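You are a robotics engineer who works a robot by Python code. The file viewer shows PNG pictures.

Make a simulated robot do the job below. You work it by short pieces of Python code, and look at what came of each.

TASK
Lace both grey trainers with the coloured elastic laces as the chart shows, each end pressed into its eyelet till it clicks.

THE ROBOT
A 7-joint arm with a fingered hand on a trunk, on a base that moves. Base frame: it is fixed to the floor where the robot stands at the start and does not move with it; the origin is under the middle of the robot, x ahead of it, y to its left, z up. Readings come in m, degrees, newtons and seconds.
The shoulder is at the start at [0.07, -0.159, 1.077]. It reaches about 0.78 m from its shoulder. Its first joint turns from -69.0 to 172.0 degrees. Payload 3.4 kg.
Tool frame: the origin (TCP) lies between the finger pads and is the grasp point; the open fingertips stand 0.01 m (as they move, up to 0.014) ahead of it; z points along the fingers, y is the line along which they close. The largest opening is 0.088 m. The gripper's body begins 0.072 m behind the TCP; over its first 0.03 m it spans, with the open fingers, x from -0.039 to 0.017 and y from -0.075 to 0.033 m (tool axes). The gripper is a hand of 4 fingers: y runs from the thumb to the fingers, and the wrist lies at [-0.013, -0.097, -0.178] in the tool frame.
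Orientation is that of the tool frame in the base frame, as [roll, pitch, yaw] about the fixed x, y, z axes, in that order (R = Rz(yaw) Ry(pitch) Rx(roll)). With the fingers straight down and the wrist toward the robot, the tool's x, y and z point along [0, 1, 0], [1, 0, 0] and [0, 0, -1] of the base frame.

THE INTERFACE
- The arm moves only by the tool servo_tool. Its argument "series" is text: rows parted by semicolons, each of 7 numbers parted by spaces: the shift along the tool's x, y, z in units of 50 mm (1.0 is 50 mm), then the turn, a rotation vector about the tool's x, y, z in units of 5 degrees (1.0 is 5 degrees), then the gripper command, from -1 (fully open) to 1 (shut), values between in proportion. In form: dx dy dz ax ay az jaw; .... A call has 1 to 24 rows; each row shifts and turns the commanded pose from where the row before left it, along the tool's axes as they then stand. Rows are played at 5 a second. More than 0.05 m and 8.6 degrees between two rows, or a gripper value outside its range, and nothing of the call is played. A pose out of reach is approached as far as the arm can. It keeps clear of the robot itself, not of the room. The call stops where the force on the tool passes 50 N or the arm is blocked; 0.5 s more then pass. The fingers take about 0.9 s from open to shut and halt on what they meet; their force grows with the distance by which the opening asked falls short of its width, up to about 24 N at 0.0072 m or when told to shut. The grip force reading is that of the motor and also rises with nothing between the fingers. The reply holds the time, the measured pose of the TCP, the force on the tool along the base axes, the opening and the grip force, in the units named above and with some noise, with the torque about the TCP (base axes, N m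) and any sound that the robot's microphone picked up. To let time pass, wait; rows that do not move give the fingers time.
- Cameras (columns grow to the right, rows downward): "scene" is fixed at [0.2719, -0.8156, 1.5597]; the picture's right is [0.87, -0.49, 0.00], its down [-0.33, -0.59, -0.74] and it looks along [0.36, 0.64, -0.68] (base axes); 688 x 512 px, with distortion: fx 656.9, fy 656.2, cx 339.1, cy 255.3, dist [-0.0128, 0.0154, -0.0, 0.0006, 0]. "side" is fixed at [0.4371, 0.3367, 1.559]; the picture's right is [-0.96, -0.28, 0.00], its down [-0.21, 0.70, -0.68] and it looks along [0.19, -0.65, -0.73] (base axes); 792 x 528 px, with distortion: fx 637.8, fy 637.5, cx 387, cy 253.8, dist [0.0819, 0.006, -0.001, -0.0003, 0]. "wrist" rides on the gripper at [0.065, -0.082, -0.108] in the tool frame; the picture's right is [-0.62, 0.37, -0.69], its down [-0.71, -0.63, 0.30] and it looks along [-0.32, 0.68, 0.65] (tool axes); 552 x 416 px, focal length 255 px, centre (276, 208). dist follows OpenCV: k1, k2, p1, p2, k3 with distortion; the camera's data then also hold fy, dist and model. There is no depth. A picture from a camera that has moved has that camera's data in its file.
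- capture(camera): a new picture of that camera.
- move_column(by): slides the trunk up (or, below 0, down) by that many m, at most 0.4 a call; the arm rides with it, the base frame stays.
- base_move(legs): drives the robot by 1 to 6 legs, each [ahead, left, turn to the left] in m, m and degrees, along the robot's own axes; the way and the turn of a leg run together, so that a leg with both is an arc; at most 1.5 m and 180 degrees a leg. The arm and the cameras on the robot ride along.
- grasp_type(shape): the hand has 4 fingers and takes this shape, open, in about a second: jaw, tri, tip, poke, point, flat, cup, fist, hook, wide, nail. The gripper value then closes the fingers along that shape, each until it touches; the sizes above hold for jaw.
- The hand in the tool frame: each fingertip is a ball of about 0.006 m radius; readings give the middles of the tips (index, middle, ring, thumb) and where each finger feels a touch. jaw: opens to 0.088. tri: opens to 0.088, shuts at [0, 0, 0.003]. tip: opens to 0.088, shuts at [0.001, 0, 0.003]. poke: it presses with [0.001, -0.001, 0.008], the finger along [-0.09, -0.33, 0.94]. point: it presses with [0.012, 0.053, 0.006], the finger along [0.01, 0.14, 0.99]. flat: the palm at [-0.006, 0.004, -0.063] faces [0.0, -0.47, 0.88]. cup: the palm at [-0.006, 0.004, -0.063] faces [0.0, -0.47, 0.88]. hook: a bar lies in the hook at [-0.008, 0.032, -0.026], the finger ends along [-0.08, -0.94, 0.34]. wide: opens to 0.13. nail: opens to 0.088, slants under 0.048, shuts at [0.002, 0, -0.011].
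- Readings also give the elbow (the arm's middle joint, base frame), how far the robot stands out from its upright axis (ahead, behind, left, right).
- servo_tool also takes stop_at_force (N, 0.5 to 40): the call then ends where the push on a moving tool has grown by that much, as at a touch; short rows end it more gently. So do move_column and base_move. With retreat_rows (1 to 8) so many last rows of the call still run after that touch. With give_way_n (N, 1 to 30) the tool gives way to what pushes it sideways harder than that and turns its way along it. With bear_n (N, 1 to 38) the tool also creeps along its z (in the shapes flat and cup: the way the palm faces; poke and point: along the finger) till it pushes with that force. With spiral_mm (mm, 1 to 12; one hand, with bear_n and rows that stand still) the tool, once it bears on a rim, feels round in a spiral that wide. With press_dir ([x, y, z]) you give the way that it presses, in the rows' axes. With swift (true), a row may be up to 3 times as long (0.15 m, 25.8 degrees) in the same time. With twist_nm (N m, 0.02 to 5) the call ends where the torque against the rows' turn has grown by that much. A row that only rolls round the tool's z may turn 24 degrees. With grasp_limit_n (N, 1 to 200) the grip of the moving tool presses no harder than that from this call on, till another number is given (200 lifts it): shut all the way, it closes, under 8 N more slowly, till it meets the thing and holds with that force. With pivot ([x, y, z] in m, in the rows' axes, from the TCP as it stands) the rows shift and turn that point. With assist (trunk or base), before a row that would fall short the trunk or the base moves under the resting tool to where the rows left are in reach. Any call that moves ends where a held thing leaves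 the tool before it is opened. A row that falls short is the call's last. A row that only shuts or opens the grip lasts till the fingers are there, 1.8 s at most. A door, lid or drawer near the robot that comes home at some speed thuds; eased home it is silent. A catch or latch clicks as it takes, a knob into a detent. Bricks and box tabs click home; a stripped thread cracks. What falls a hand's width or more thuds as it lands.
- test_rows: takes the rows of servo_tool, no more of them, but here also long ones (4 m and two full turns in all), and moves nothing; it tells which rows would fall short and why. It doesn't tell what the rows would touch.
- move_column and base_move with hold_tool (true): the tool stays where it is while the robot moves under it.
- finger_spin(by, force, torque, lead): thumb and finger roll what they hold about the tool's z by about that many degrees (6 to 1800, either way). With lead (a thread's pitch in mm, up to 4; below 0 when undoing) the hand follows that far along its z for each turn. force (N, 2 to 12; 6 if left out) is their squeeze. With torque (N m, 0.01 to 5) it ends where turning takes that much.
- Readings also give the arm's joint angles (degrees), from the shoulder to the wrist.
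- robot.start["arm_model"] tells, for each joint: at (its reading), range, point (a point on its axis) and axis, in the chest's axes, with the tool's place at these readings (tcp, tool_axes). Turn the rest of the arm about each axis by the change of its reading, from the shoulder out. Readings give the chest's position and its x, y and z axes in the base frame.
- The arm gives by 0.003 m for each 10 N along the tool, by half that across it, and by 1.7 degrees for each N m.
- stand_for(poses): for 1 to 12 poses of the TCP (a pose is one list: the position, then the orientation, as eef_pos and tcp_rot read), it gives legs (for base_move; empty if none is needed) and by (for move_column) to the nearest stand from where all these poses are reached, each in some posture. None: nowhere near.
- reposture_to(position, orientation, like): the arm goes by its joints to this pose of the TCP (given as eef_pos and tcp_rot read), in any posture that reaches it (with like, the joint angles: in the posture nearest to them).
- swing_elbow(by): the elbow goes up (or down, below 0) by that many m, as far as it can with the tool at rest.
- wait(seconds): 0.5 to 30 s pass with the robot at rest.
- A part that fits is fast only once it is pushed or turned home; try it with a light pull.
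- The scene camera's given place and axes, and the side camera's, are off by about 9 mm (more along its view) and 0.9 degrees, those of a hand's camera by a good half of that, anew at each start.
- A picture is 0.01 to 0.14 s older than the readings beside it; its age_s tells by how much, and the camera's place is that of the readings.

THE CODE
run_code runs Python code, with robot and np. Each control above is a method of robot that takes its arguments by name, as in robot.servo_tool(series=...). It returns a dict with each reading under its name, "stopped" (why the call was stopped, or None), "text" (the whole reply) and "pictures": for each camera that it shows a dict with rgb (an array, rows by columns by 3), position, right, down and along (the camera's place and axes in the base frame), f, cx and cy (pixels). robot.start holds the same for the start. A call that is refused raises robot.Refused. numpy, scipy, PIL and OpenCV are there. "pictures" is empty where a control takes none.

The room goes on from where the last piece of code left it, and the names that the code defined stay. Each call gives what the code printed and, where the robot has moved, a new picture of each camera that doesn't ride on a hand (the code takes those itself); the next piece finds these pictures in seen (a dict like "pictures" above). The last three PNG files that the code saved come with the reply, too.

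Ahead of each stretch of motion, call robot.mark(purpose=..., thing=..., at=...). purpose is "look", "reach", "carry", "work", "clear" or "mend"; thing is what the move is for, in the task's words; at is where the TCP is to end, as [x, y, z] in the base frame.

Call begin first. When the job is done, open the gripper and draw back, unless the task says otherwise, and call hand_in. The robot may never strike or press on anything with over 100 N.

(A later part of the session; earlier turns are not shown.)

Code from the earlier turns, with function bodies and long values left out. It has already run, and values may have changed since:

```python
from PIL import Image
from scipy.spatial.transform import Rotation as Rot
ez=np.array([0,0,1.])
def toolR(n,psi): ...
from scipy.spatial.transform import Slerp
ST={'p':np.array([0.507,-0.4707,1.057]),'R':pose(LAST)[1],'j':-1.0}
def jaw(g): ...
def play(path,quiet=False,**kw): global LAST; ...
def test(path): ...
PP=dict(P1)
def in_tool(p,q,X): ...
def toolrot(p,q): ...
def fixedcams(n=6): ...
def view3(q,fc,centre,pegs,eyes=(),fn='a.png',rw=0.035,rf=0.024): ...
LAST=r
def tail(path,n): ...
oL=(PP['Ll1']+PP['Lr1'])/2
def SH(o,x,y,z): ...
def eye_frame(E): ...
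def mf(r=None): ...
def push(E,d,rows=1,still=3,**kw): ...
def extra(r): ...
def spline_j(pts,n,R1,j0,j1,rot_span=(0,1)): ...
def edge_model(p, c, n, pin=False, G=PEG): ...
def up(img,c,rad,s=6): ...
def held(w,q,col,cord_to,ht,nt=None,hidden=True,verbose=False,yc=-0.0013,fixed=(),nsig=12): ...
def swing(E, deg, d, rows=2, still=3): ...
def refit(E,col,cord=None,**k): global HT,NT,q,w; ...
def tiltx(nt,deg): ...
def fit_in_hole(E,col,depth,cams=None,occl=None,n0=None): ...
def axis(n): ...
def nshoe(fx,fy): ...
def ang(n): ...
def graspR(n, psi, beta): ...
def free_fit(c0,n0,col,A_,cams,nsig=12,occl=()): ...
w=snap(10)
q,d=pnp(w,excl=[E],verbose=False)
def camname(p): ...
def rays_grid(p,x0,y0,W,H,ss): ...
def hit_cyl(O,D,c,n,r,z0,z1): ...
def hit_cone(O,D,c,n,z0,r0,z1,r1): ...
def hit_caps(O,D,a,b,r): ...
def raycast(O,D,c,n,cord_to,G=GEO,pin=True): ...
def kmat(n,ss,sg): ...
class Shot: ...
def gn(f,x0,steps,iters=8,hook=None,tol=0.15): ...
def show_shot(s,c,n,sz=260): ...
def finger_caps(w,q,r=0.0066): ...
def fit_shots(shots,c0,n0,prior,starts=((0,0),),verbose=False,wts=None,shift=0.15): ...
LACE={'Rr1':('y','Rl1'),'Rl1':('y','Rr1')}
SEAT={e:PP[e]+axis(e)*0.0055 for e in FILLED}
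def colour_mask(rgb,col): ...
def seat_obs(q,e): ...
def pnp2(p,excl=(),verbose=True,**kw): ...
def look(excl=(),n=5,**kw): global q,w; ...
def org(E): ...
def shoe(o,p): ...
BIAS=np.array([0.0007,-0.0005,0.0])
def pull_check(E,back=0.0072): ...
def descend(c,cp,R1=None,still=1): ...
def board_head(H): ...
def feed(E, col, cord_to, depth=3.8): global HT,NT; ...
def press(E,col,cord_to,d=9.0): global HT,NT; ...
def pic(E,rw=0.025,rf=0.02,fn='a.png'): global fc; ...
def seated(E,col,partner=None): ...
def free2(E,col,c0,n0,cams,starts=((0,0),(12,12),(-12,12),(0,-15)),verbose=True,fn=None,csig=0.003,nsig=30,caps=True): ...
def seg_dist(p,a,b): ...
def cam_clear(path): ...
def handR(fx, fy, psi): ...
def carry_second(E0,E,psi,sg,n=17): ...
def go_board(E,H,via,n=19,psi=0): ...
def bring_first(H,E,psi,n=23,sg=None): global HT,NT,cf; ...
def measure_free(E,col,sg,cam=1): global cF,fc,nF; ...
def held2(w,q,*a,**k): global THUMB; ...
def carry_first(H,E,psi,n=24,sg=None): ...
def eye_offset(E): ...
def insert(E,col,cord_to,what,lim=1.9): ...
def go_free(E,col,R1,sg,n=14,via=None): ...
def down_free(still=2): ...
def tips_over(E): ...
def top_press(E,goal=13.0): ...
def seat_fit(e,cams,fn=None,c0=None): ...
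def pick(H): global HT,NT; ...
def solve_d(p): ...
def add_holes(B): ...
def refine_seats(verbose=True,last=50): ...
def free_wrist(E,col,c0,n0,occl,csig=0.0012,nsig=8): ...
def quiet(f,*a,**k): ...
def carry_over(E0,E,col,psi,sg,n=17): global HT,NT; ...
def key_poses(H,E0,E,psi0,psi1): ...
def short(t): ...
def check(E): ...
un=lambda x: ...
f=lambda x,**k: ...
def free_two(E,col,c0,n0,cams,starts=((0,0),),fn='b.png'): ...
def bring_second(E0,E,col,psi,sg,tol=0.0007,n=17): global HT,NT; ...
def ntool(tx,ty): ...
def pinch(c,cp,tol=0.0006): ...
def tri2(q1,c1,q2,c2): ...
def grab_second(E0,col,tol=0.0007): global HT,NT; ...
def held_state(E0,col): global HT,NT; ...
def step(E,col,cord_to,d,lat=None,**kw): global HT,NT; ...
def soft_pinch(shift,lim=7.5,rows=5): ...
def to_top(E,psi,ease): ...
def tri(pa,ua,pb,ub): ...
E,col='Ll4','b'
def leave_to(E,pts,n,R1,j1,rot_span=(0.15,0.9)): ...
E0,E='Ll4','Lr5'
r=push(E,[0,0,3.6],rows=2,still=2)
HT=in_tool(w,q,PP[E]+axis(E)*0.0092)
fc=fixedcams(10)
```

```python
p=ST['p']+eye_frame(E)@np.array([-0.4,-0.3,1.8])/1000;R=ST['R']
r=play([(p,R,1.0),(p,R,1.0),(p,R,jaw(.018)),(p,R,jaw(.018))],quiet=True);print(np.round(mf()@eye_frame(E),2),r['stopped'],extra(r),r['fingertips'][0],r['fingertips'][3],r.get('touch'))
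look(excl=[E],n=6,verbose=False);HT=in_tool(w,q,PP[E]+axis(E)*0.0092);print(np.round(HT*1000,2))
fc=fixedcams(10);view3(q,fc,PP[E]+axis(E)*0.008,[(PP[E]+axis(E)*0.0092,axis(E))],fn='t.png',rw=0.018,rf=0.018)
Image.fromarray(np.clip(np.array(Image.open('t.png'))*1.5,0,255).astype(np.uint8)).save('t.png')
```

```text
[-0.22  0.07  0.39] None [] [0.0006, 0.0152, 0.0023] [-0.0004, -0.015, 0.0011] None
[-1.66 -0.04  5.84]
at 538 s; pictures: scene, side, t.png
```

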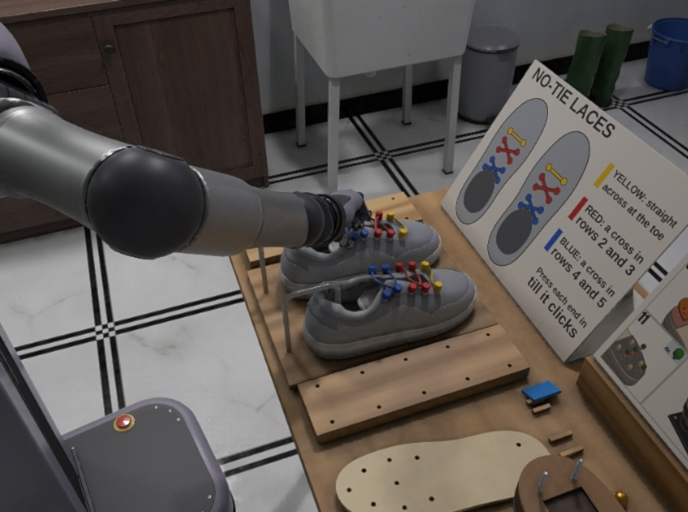

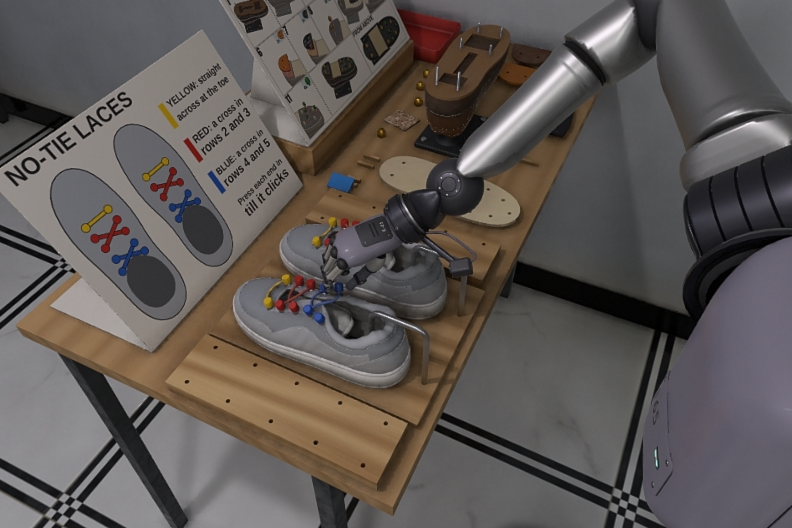

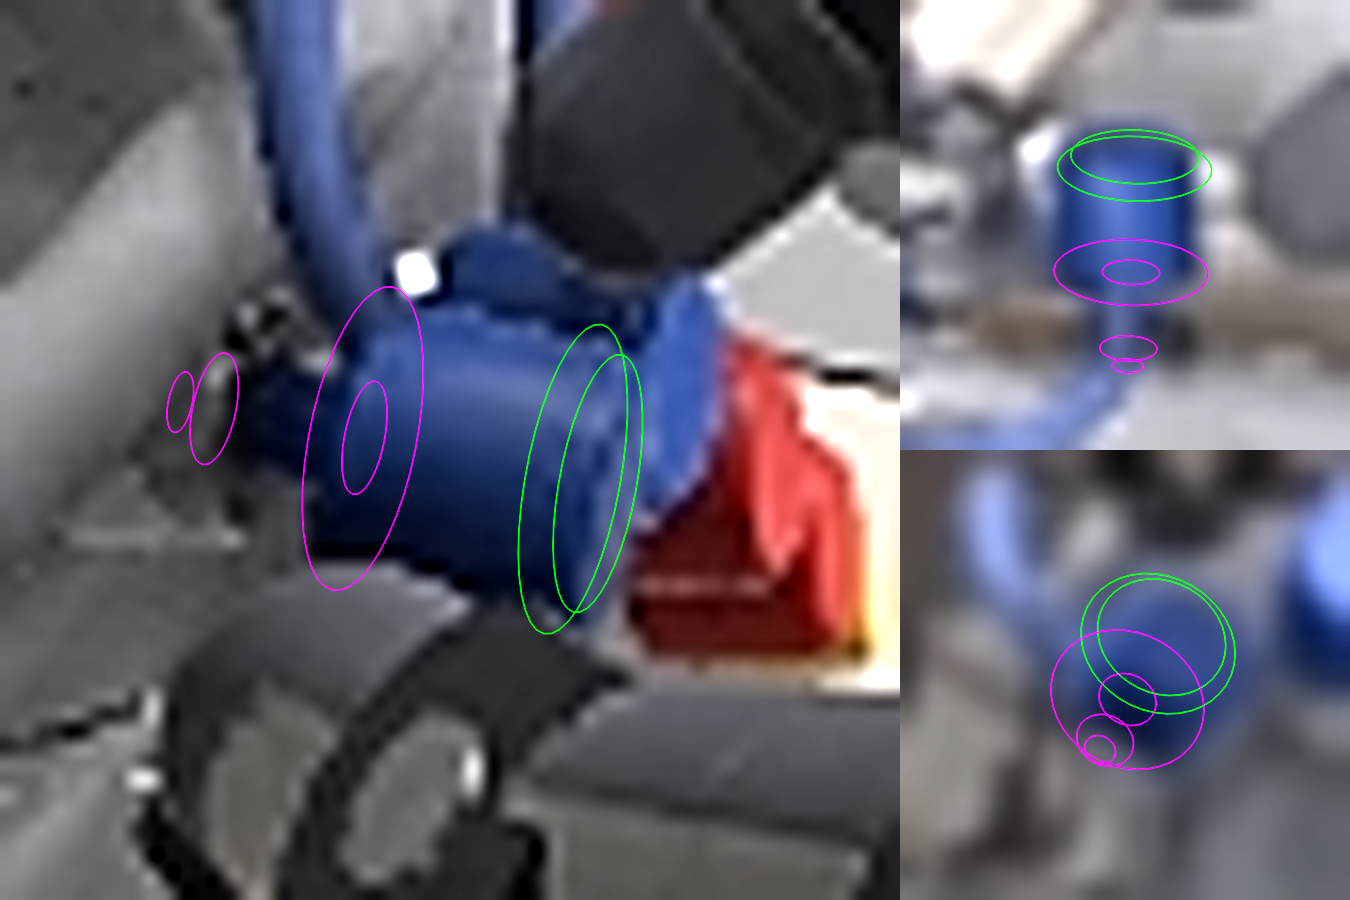

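```python
fc0=fc;LACE[E]=(col,E0)
shots=[Shot(p_,PP[E]+axis(E)*0.0095,axis(E),col,SEAT[E0],pin=False,caps=finger_caps(w,q),ss=3 if 'dist' not in p_ else 4) for p_ in (q,fc[0],fc[1])]
cS,nS,res,of=fit_shots(shots,PP[E]+axis(E)*0.0095,axis(E),lambda c,n:[*(((c-PP[E])-n*((c-PP[E])@n))/0.0006),*(np.degrees(n-axis(E))/12)])
print('standing at',np.round((cS-PP[E])@eye_frame(E)*1000,2),np.round(np.degrees(nS@eye_frame(E))[:2],1))
a=axis(E);p=ST['p'].copy();R1=toolR(a,50);jo=jaw(.018);topv=(cS+nS*0.005-PP[E]);topv=topv-a*(topv@a)
goal=PP[E]+a*0.028+topv-BIAS+R1@np.array([-0.001,0.001,0])
path=spline_j([p,p+a*0.007,goal],7,R1,jo,jo,(0.3,1.0))+[(goal,R1,1.0)]*3
t=test(path);print(t.split('\n')[0],cam_clear(path))
if t.startswith('every row') and cam_clear(path)>16:
    robot.mark(purpose='mend',thing='blue lace end, press it from the top',at=list(goal))
    r=play(path,quiet=True,grasp_limit_n=4);print(np.round(mf()@eye_frame(E),2),r['stopped'],r['fingertips'][0],r['fingertips'][3],r.get('touch'))
    look(excl=[E]);print('tips',np.round(tips_over(E),1),'top of head',np.round(topv@eye_frame(E)*1000,1))
    fc=fixedcams(8);view3(q,fc,PP[E]+axis(E)*0.011,[(cS,nS)],fn='a.png',rw=0.025,rf=0.025)
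```

```text
standing at [0.52 0.03 9.7 ] [0.9 0.8]
every row is in reach 77
Traceback (most recent call last):
  File "code239", line 11, in <module>
    r=play(path,quiet=True,grasp_limit_n=4);print(np.round(mf()@eye_frame(E),2),r['stopped'],r['fingertips'][0],r['fingertips'][3],r.get('touch'))
  File "code10", line 31, in play
    r=robot.servo_tool(series='; '.join(rows[i:i+24]),**kw);LAST=r
Refused: row 5 steps farther than a row can; nothing moved
at 538 s; pictures: scene, side
```

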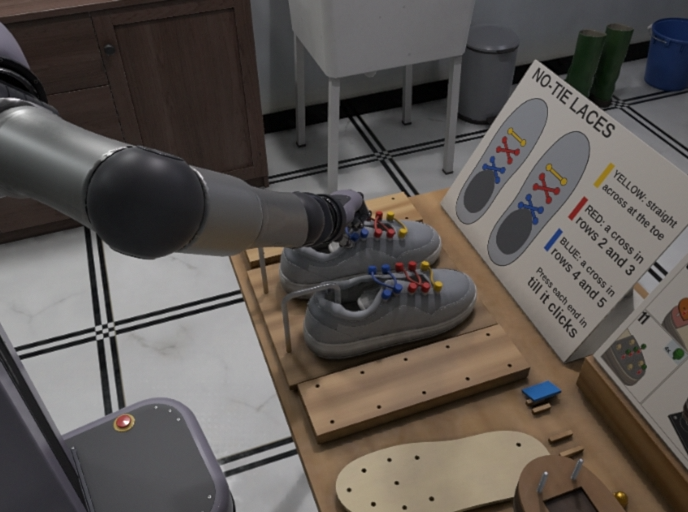

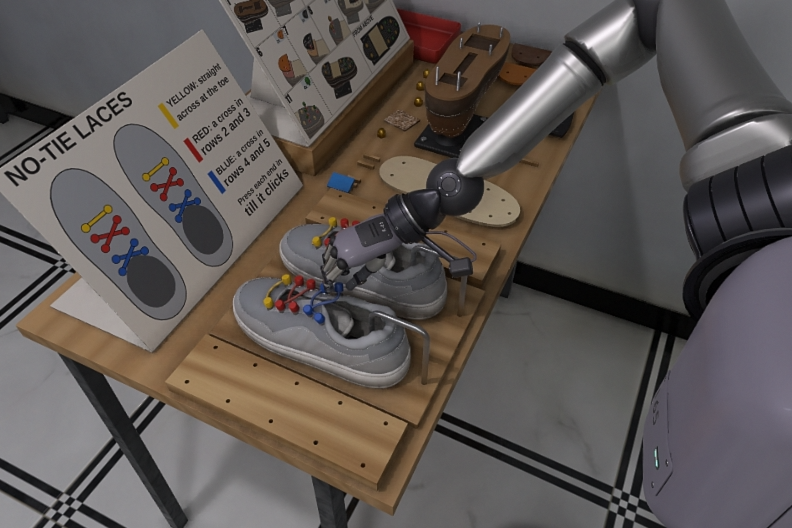

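```python
p=ST['p'].copy();R=ST['R'].copy();sl=Slerp([0,1],Rot.from_matrix([R,R1]));an=np.degrees(Rot.from_matrix(R.T@R1).magnitude());print(an)
d_=goal-p;ax_=a*(a@d_);lat_=d_-ax_
fr=[(.15,0),(.42,0),(.7,.06),(.88,.2),(.97,.4),(1,.6),(1,.8),(1,.94),(1,1)]
path=[(p+ax_*u+lat_*v,sl(v).as_matrix(),jo) for u,v in fr]+[(goal,R1,1.0)]*3
print([np.round((p_+R_@np.array([0,0,.0025])+BIAS-PP[E])@eye_frame(E)*1000,1).tolist() for p_,R_,_ in path])
t=test(path);print(t.split('\n')[0],cam_clear(path))
if t.startswith('every row') and cam_clear(path)>16:
    robot.mark(purpose='mend',thing='blue lace end, press it from the top',at=list(goal))
    r=play(path,quiet=True,grasp_limit_n=4);print(np.round(mf()@eye_frame(E),2),r['stopped'],r['fingertips'][0],r['fingertips'][3],r.get('touch'))
    look(excl=[E]);print('tips',np.round(tips_over(E),1),'top of head',np.round(topv@eye_frame(E)*1000,1))
    fc=fixedcams(8);view3(q,fc,PP[E]+axis(E)*0.011,[(cS,nS)],fn='a.png',rw=0.025,rf=0.025)
```

```text
33.174333133168986
[[-0.3, 3.9, 14.0], [-0.3, 3.9, 17.8], [-0.1, 3.7, 21.7], [0.2, 3.1, 24.1], [0.7, 2.4, 25.2], [1.1, 1.7, 25.6], [1.6, 0.9, 25.5], [1.9, 0.4, 25.5], [2.0, 0.2, 25.5], [2.0, 0.2, 25.5], [2.0, 0.2, 25.5], [2.0, 0.2, 25.5]]
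every row is in reach 78
[0.16 0.19 0.12] None [0.0005, 0.0028, 0.0023] [-0.0007, -0.0054, 0.0018] None
pnp mm [-1.76  0.54  0.74] deg [0.15 0.09 0.03] sd [0.2  0.21 0.35] oLal:0.1 oLar:0.5 oLbl:0.1 oLcl:0.1 oLdl:0.1 oLel:0.1 sRl2:0.2 sLl3:0.5 sLl5:0.1 sLl4:0.4
tips [-2.1 -2.4 26.5] top of head [0.6 0.1 0. ]
at 542 s; pictures: scene, side, a.png
```

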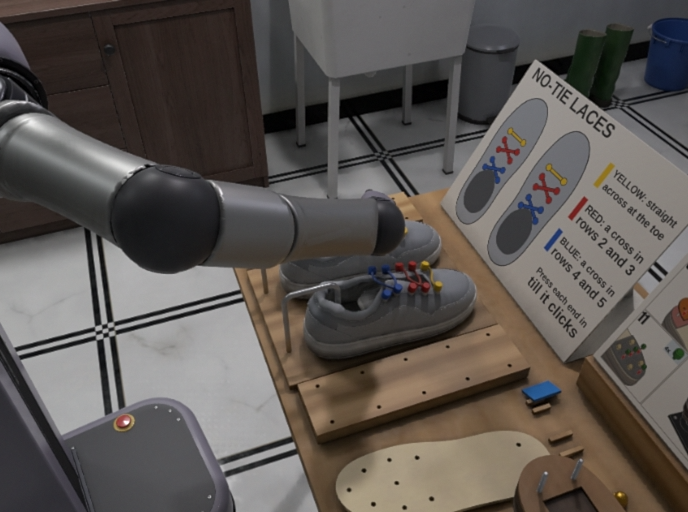

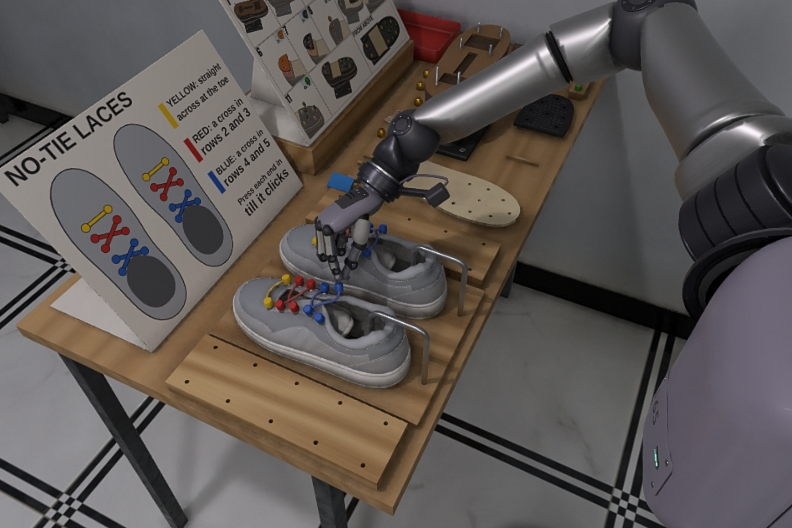

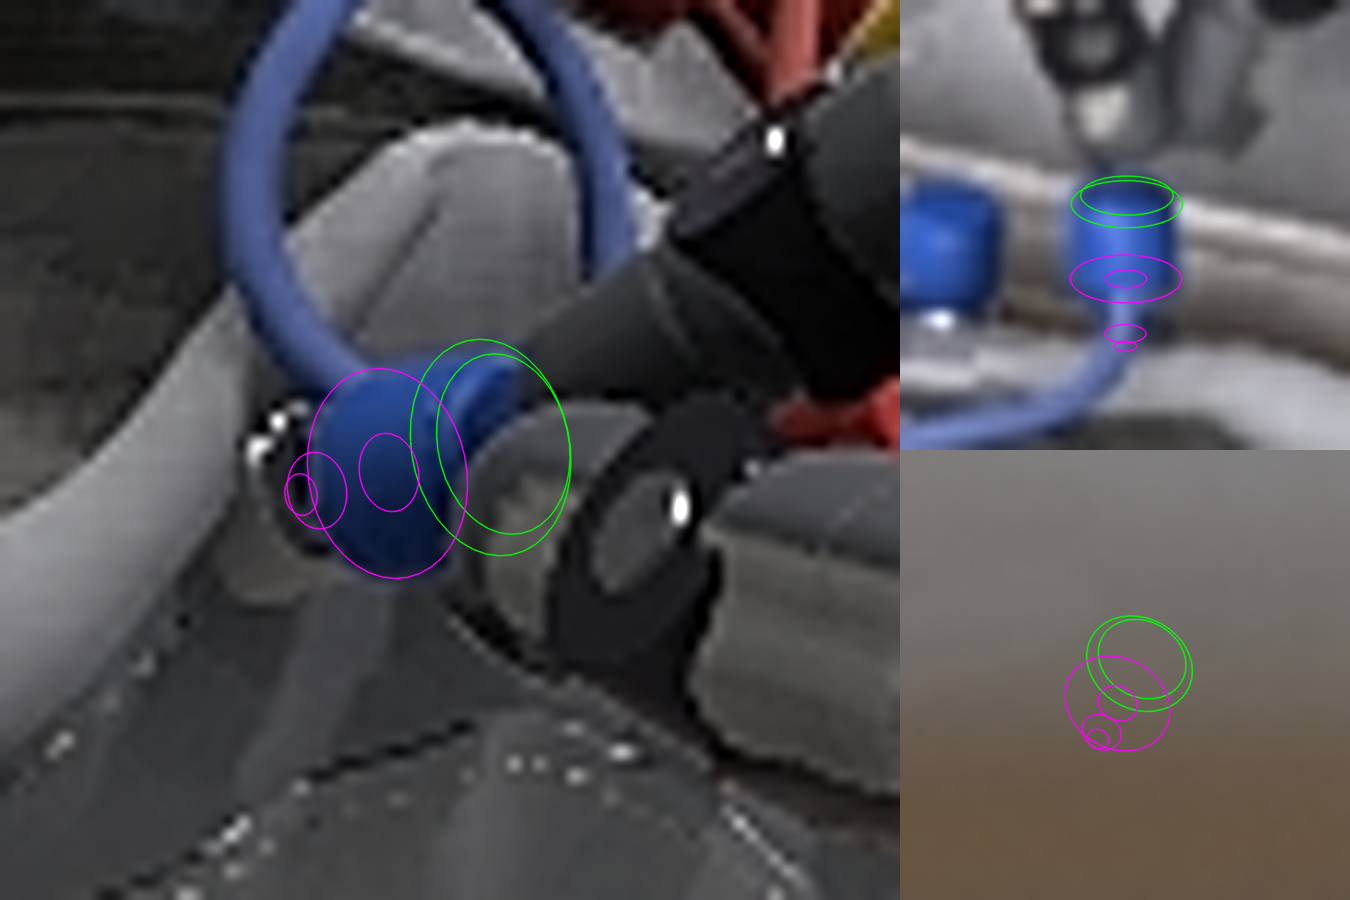

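```python
robot.mark(purpose='work',thing='blue lace end, press it home in left shoe eyelet r5',at=list(PP[E]+axis(E)*0.018))
r=push(E,[2.8,2.7,-3.0],rows=2,still=1);look(excl=[E],verbose=False);t_=tips_over(E);print(np.round(t_,1),'cmd-meas',np.round((ST['p']-np.array(LAST['eef_pos']))@eye_frame(E)*1000,1),r['fingertips'][0],r['fingertips'][3])
fc=fixedcams(8);view3(q,fc,PP[E]+axis(E)*0.014,[(cS,nS)],fn='a.png',rw=0.02,rf=0.02)
```

```text
push [ 2.8  2.7 -3. ] F [-0.04  0.22  0.01] grip 3.9 0.0 None []
[ 0.2 -0.2 22.8] cmd-meas [2.1 2.6 1.5] [0.0005, 0.0028, 0.0023] [-0.0007, -0.0054, 0.0018]
at 543 s; pictures: scene, side, a.png
```

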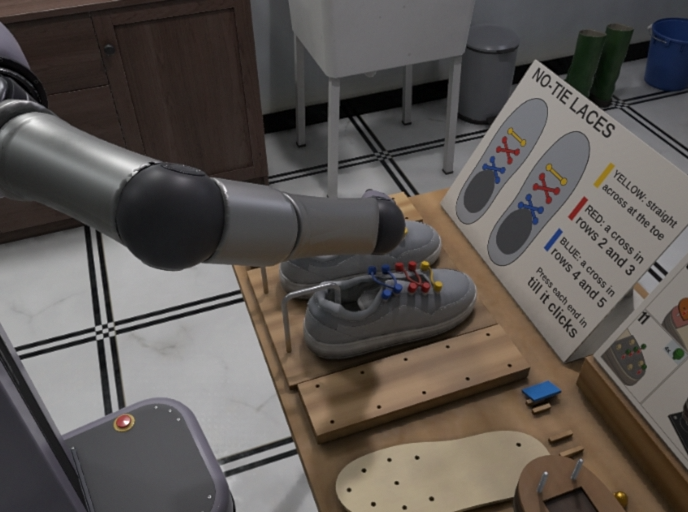

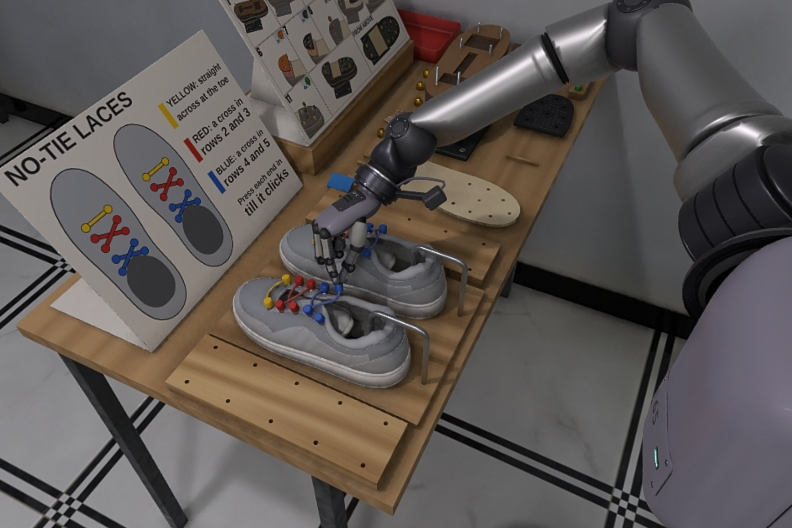

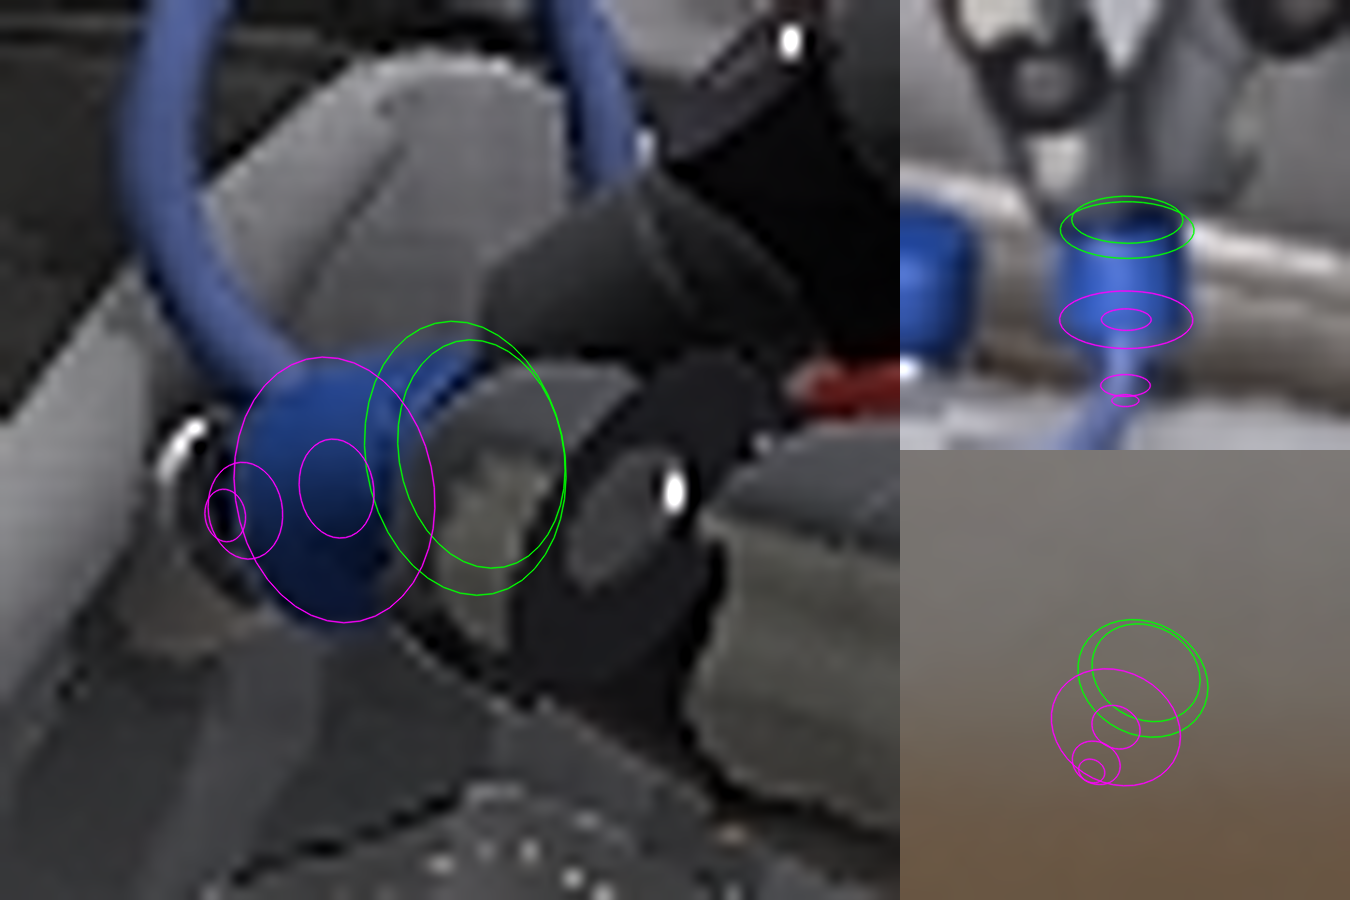

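```python
r=push(E,[0.2,0.0,-6.5],rows=3,still=2);print(extra(r),r['fingertips'][0],r['fingertips'][3]);look(excl=[E],verbose=False);print(np.round(tips_over(E),1))
fc=fixedcams(8);view3(q,fc,PP[E]+axis(E)*0.014,[(PP[E]+axis(E)*0.008,axis(E))],fn='a.png',rw=0.02,rf=0.02)
```

```text
push [ 0.2  0.  -6.5] F [-1.58 -0.02  9.73] grip 3.7 0.0 None ['touch: [-, -, -, [0.0011, -0.0038, 0.0063]]']
[] [0.0005, 0.0028, 0.0023] [0.0, -0.0046, 0.0023]
[ 1.2  0.2 20.6]
at 544 s; pictures: scene, side, a.png
```

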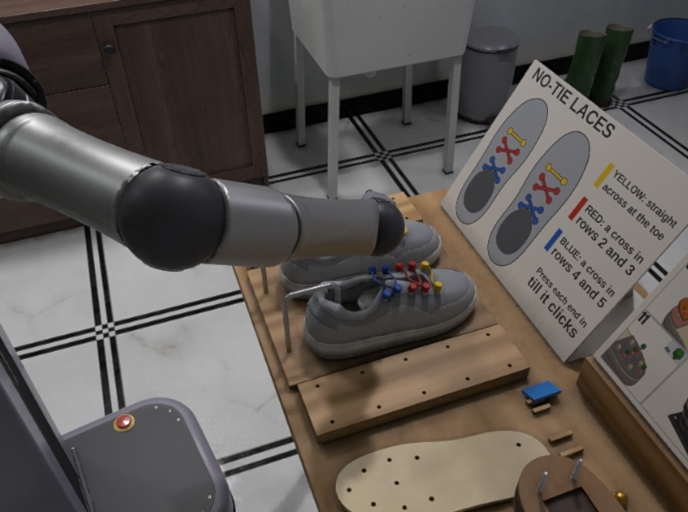

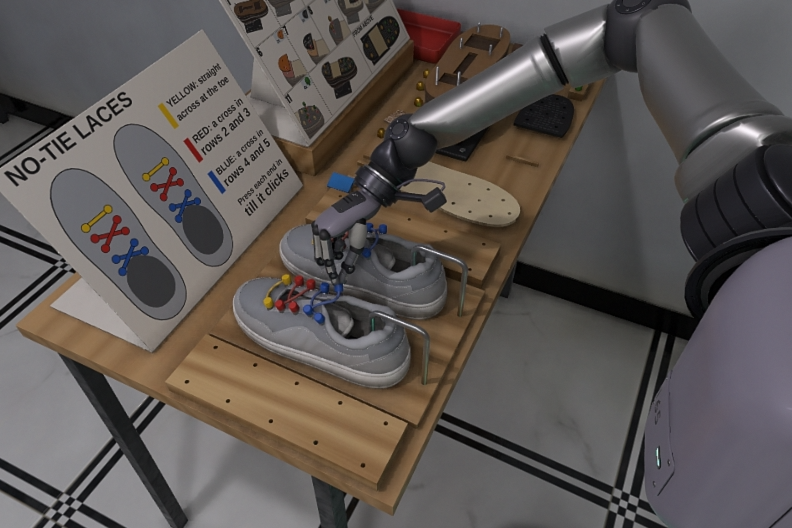

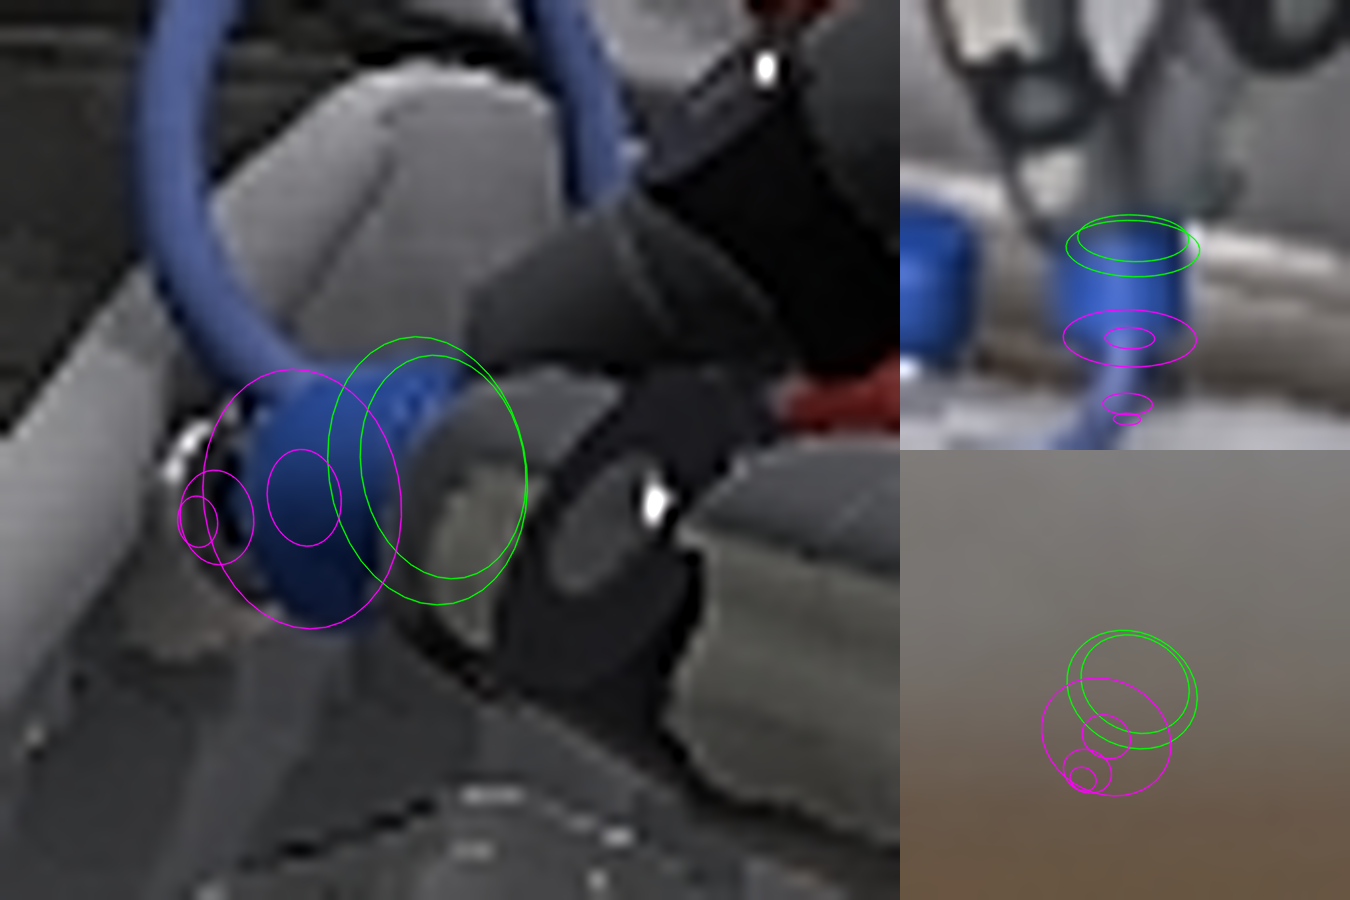

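```python
r=push(E,[-1.5,0.5,-1.0],rows=2,still=2);print(extra(r),r['fingertips'][0],r['fingertips'][3]);look(excl=[E],verbose=False);print(np.round(tips_over(E),1))
fc=fixedcams(8);view3(q,fc,PP[E]+axis(E)*0.014,[(PP[E]+axis(E)*0.008,axis(E))],fn='a.png',rw=0.02,rf=0.02)
```

```text
push [-1.5  0.5 -1. ] F [-1.76  0.88  8.22] grip 4.5 0.0 None ['touch: [-, -, -, [0.0007, -0.003, 0.0047]]', 'heard: snap']
['heard: snap'] [0.0005, 0.0028, 0.0023] [0.0, -0.0046, 0.0023]
[ 0.1  0.8 17.7]
at 545 s; pictures: scene, side, a.png
```

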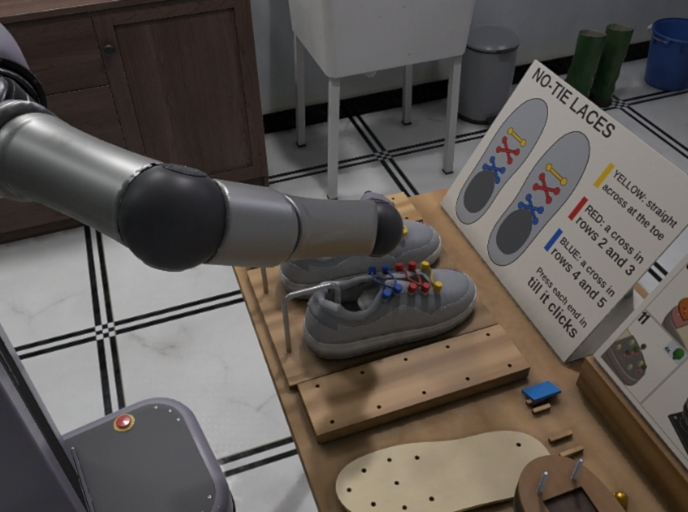

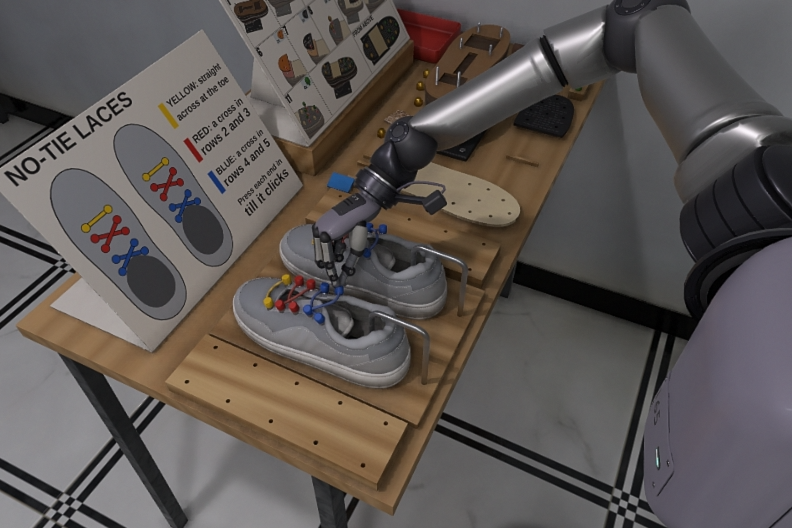

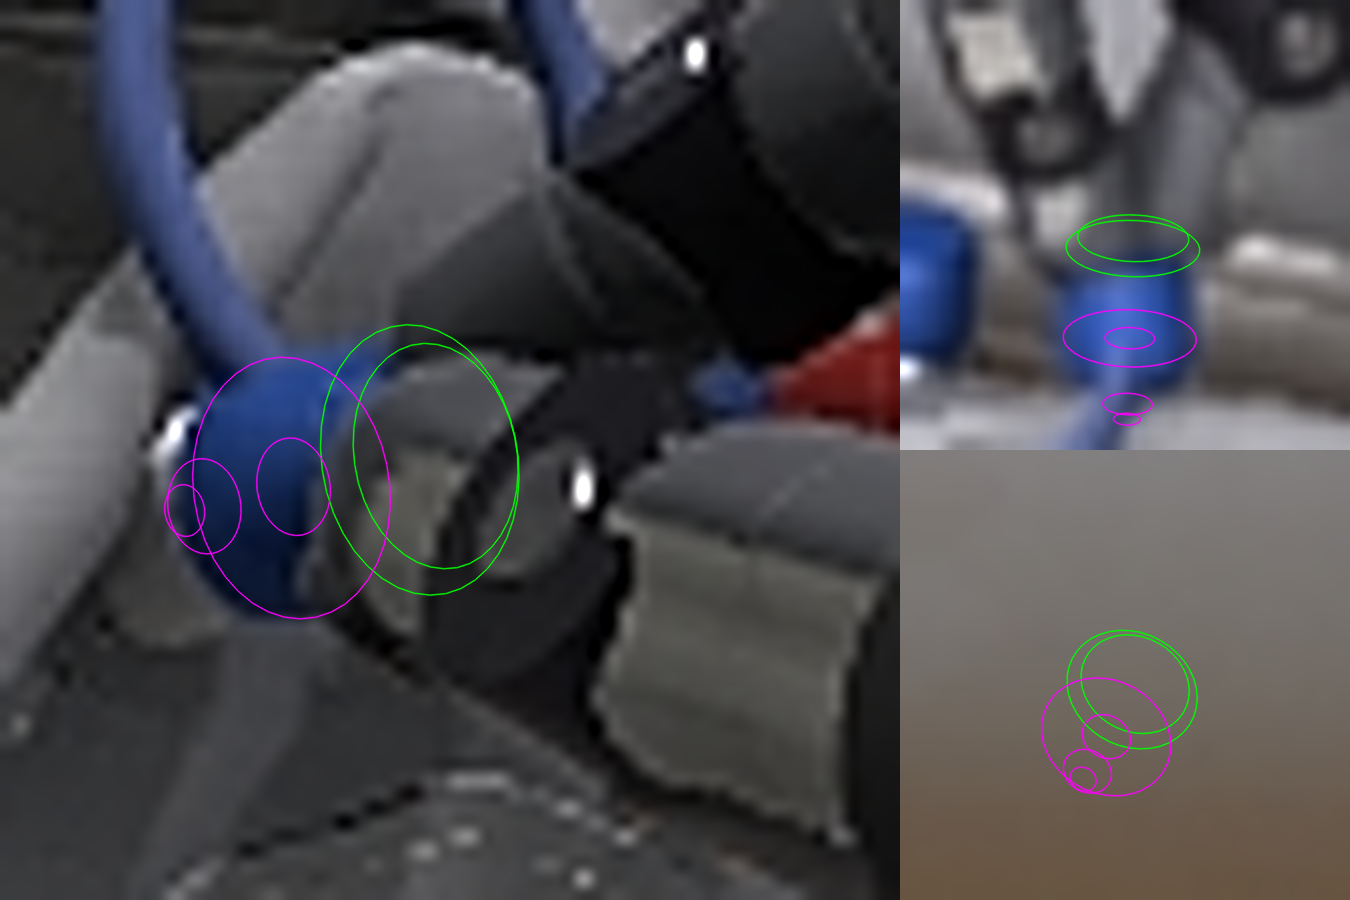

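```python
r=push(E,[-0.5,0.2,-1.9],rows=1,still=2);print(extra(r));look(excl=[E],verbose=False);print(np.round(tips_over(E),1))
seated(E,col,E0)
fc=fixedcams(8);view3(q,fc,PP[E]+axis(E)*0.010,[(SEAT[E],axis(E))],fn='a.png',rw=0.02,rf=0.02)
c,n_=seat_fit(E,[q,fc[0]])
refine_seats()
```

```text
push [-0.5  0.2 -1.9] F [-1.12  0.77  7.04] grip 3.5 0.0 None []
[]
[-0.8  1.1 16.9]
Lr5 centre [0.22 0.04 5.25] tilt [ 0.7 -2.7]
oLal [ 0.5 -0.1 -0.7] 8 | oLar [ 0.5 -0.7 -0.5] 3 | oLbl [ 0.4 -0.  -0.7] 16 | oLbr [ 0.3 -0.5 -1. ] 12 | oLcl [ 0.3 -0.1 -0.7] 38 | oLcr [ 0.3 -0.4 -0.7] 31 | oLdl [ 0.2 -0.1 -0.5] 38 | oLdr [ 0.2 -0.5 -0.7] 32 | oLel [ 0.1 -0.2 -0.4] 15 | oLer [-0.3 -0.4 -0.3] 4 | oRel [ 0.3  0.2 -0.1] 1 | sLl1 [0.1 0.  5.5] 15 | sLl2 [ 0.  -0.   5.7] 17 | sLl3 [-0.1 -0.4  5.7] 31 | sLl4 [ 0.1 -0.2  5.3] 12 | sLl5 [ 0.2 -0.2  4.9] 22 | sLr1 [ 0.  -0.   5.3] 13 | sLr2 [-0.   0.2  5.3] 16 | sLr3 [0.2 0.1 5.1] 9 | sLr4 [ 0.1 -0.1  5.1] 4 | sRl1 [ 0.2 -0.   5.6] 18 | sRl2 [-0.  -0.   5.5] 40 | sRl3 [-0.5  1.   5.8] 8 | sRl4 [-0.4 -0.2  5.1] 9 | sRl5 [0.  0.1 5.4] 2 | sRr1 [-0.1  0.   5.4] 7 | sRr2 [-0.2 -0.1  4.7] 8 |
at 546 s; pictures: scene, side, a.png
```

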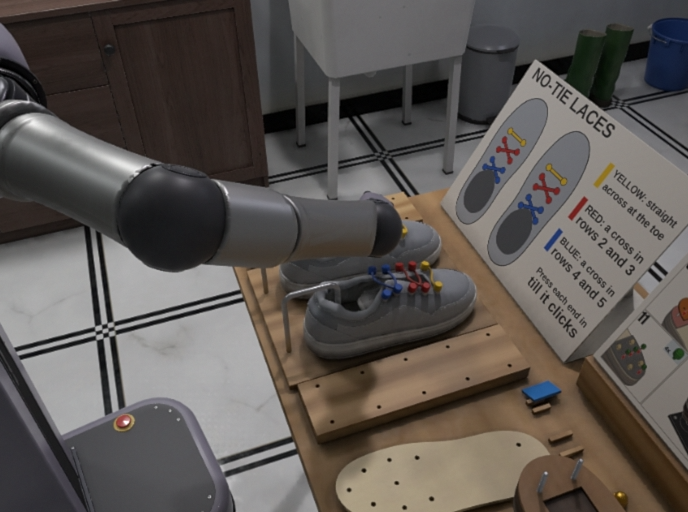

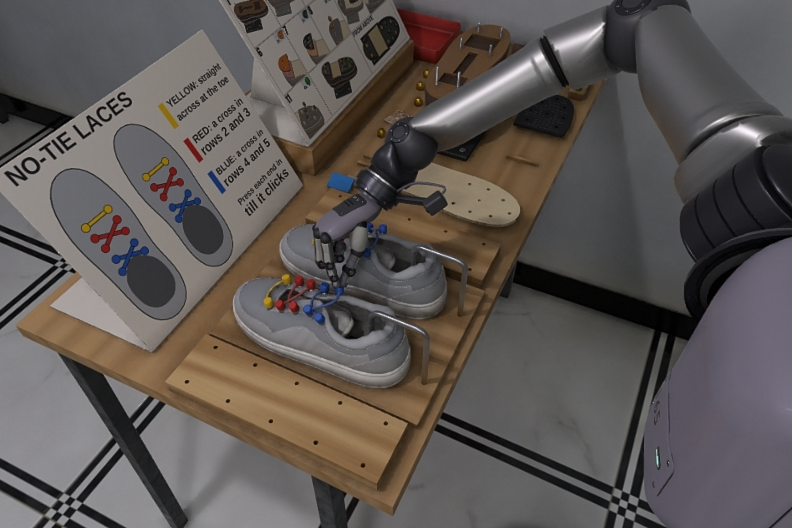

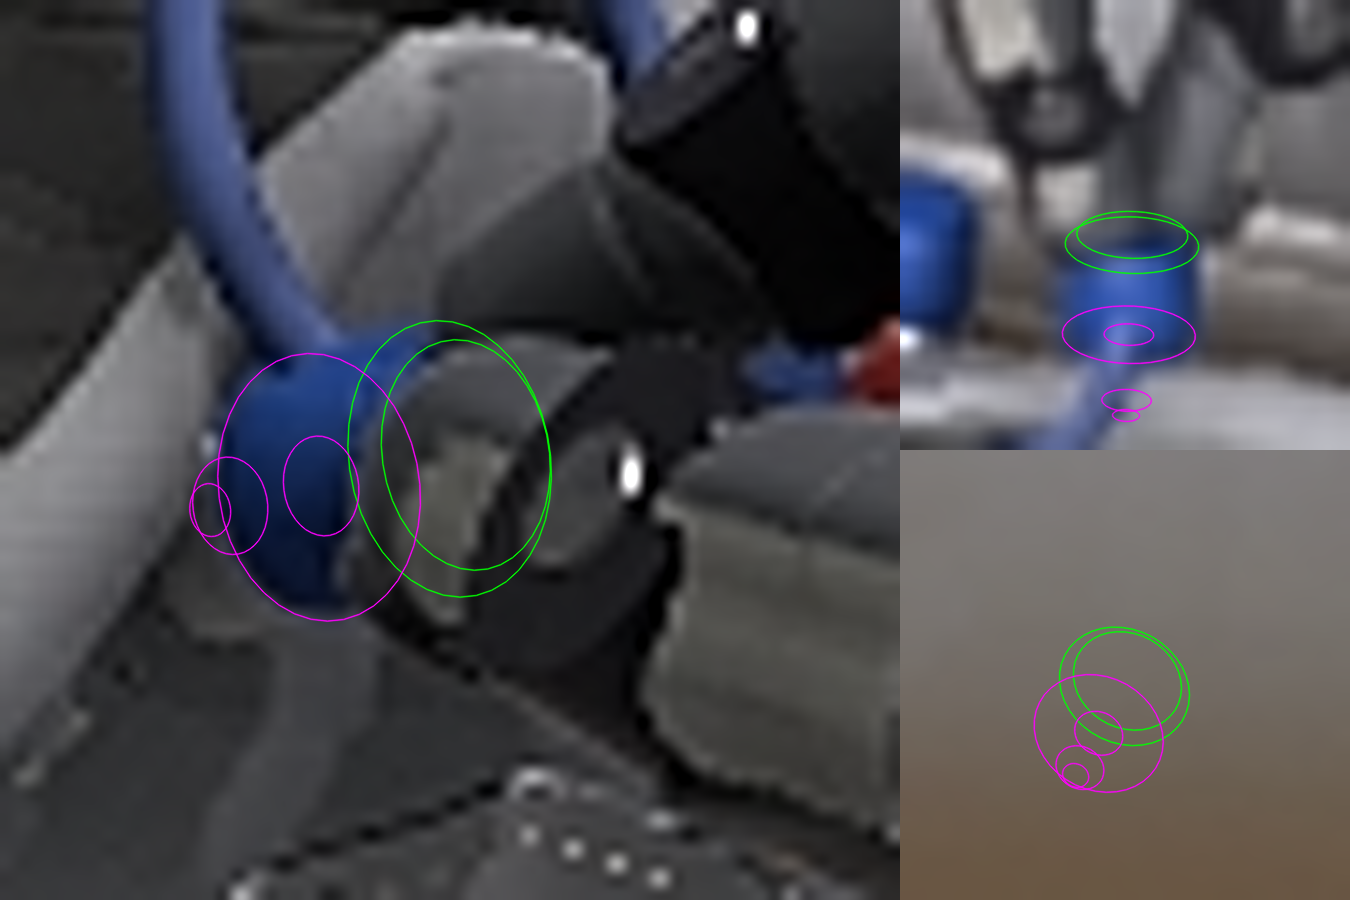

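```python
a=axis(E);p=ST['p'].copy();R1=toolR(ez,10);goal=SH(oL,-165,-125,160)
path=tail(spline_j([p,p+a*0.012,p+a*0.028,SH(oL,-100,-60,95),goal],14,R1,1.0,-1.0,(0.2,0.95)),1)
t=test(path);print(t.split('\n')[0],cam_clear(path),[round(j,2) for _,_,j in path],[shoe(oL,p_).tolist() for p_,_,_ in path[:6]])
if t.startswith('every row') and cam_clear(path)>16:
    robot.mark(purpose='clear',thing='both laced trainers',at=list(goal));r=play(path);print(extra(r),r['finger_gap'])
    look();fc=fixedcams(10)
    Image.fromarray(np.clip(w['rgb']*1.3,0,255).astype(np.uint8)).resize((1380,1040),Image.BICUBIC).save('c.png')
    Image.fromarray(fc[0]['rgb'].astype(np.uint8)).crop((220,190,480,400)).resize((1300,1050),Image.BICUBIC).save('a.png')
    Image.fromarray(fc[1]['rgb'].astype(np.uint8)).crop((260,180,500,370)).resize((1200,950),Image.BICUBIC).save('b.png')
```

```text
every row is in reach 96 [0.79, 0.57, 0.36, 0.14, -0.07, -0.29, -0.5, -0.71, -0.93, -1.0, -1.0, -1.0, -1.0, -1.0, -1.0] [[-77.9, -27.1, 35.3], [-76.9, -30.3, 42.4], [-74.9, -35.0, 53.3], [-76.2, -41.4, 66.4], [-84.5, -49.2, 79.9], [-97.8, -58.5, 93.0]]
clock=549.0 pos=[0.5514, -0.2529, 1.0413] rot=[179.9, 0.1, 89.7] force=[-0.6, 1.4, -0.2] gap=0.0778 force=0.0 joint angles=[168.6, 3.7, -37.2, 138.0, 93.0, -24.5, -122.1] | stopped: None | joints allow a turn about the tool's z of: [60.0, -210.0]
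[] 0.0778
pnp mm [ 0.53 -0.69 -0.1 ] deg [-0.02  0.01  0.06] sd [0.18 0.31 0.34] oLbr:0.2 oLcl:0.2 oLcr:0.2 oLdl:0.2 oLdr:0.1 oLel:0.1 oLer:0.3 oRal:0.3 oRar:0.1 oRbl:0.1 oRcl:0.0 oRdl:0.1 oRdr:0.2 oRel:0.1 oRer:0.1 sRr3:0.1 sRl2:0.5 sRl3:0.2 sRr5:0.2 sRl4:0.2 sRr4:0.2 sRl5:0.3 sLl3:0.1 sLr2:0.2 sLr3:0.5 sLl5:0.1 sLr4:0.2 sLl4:0.5 sLr5:0.2
at 553 s; pictures: scene, side, c.png, a.png, b.png
```

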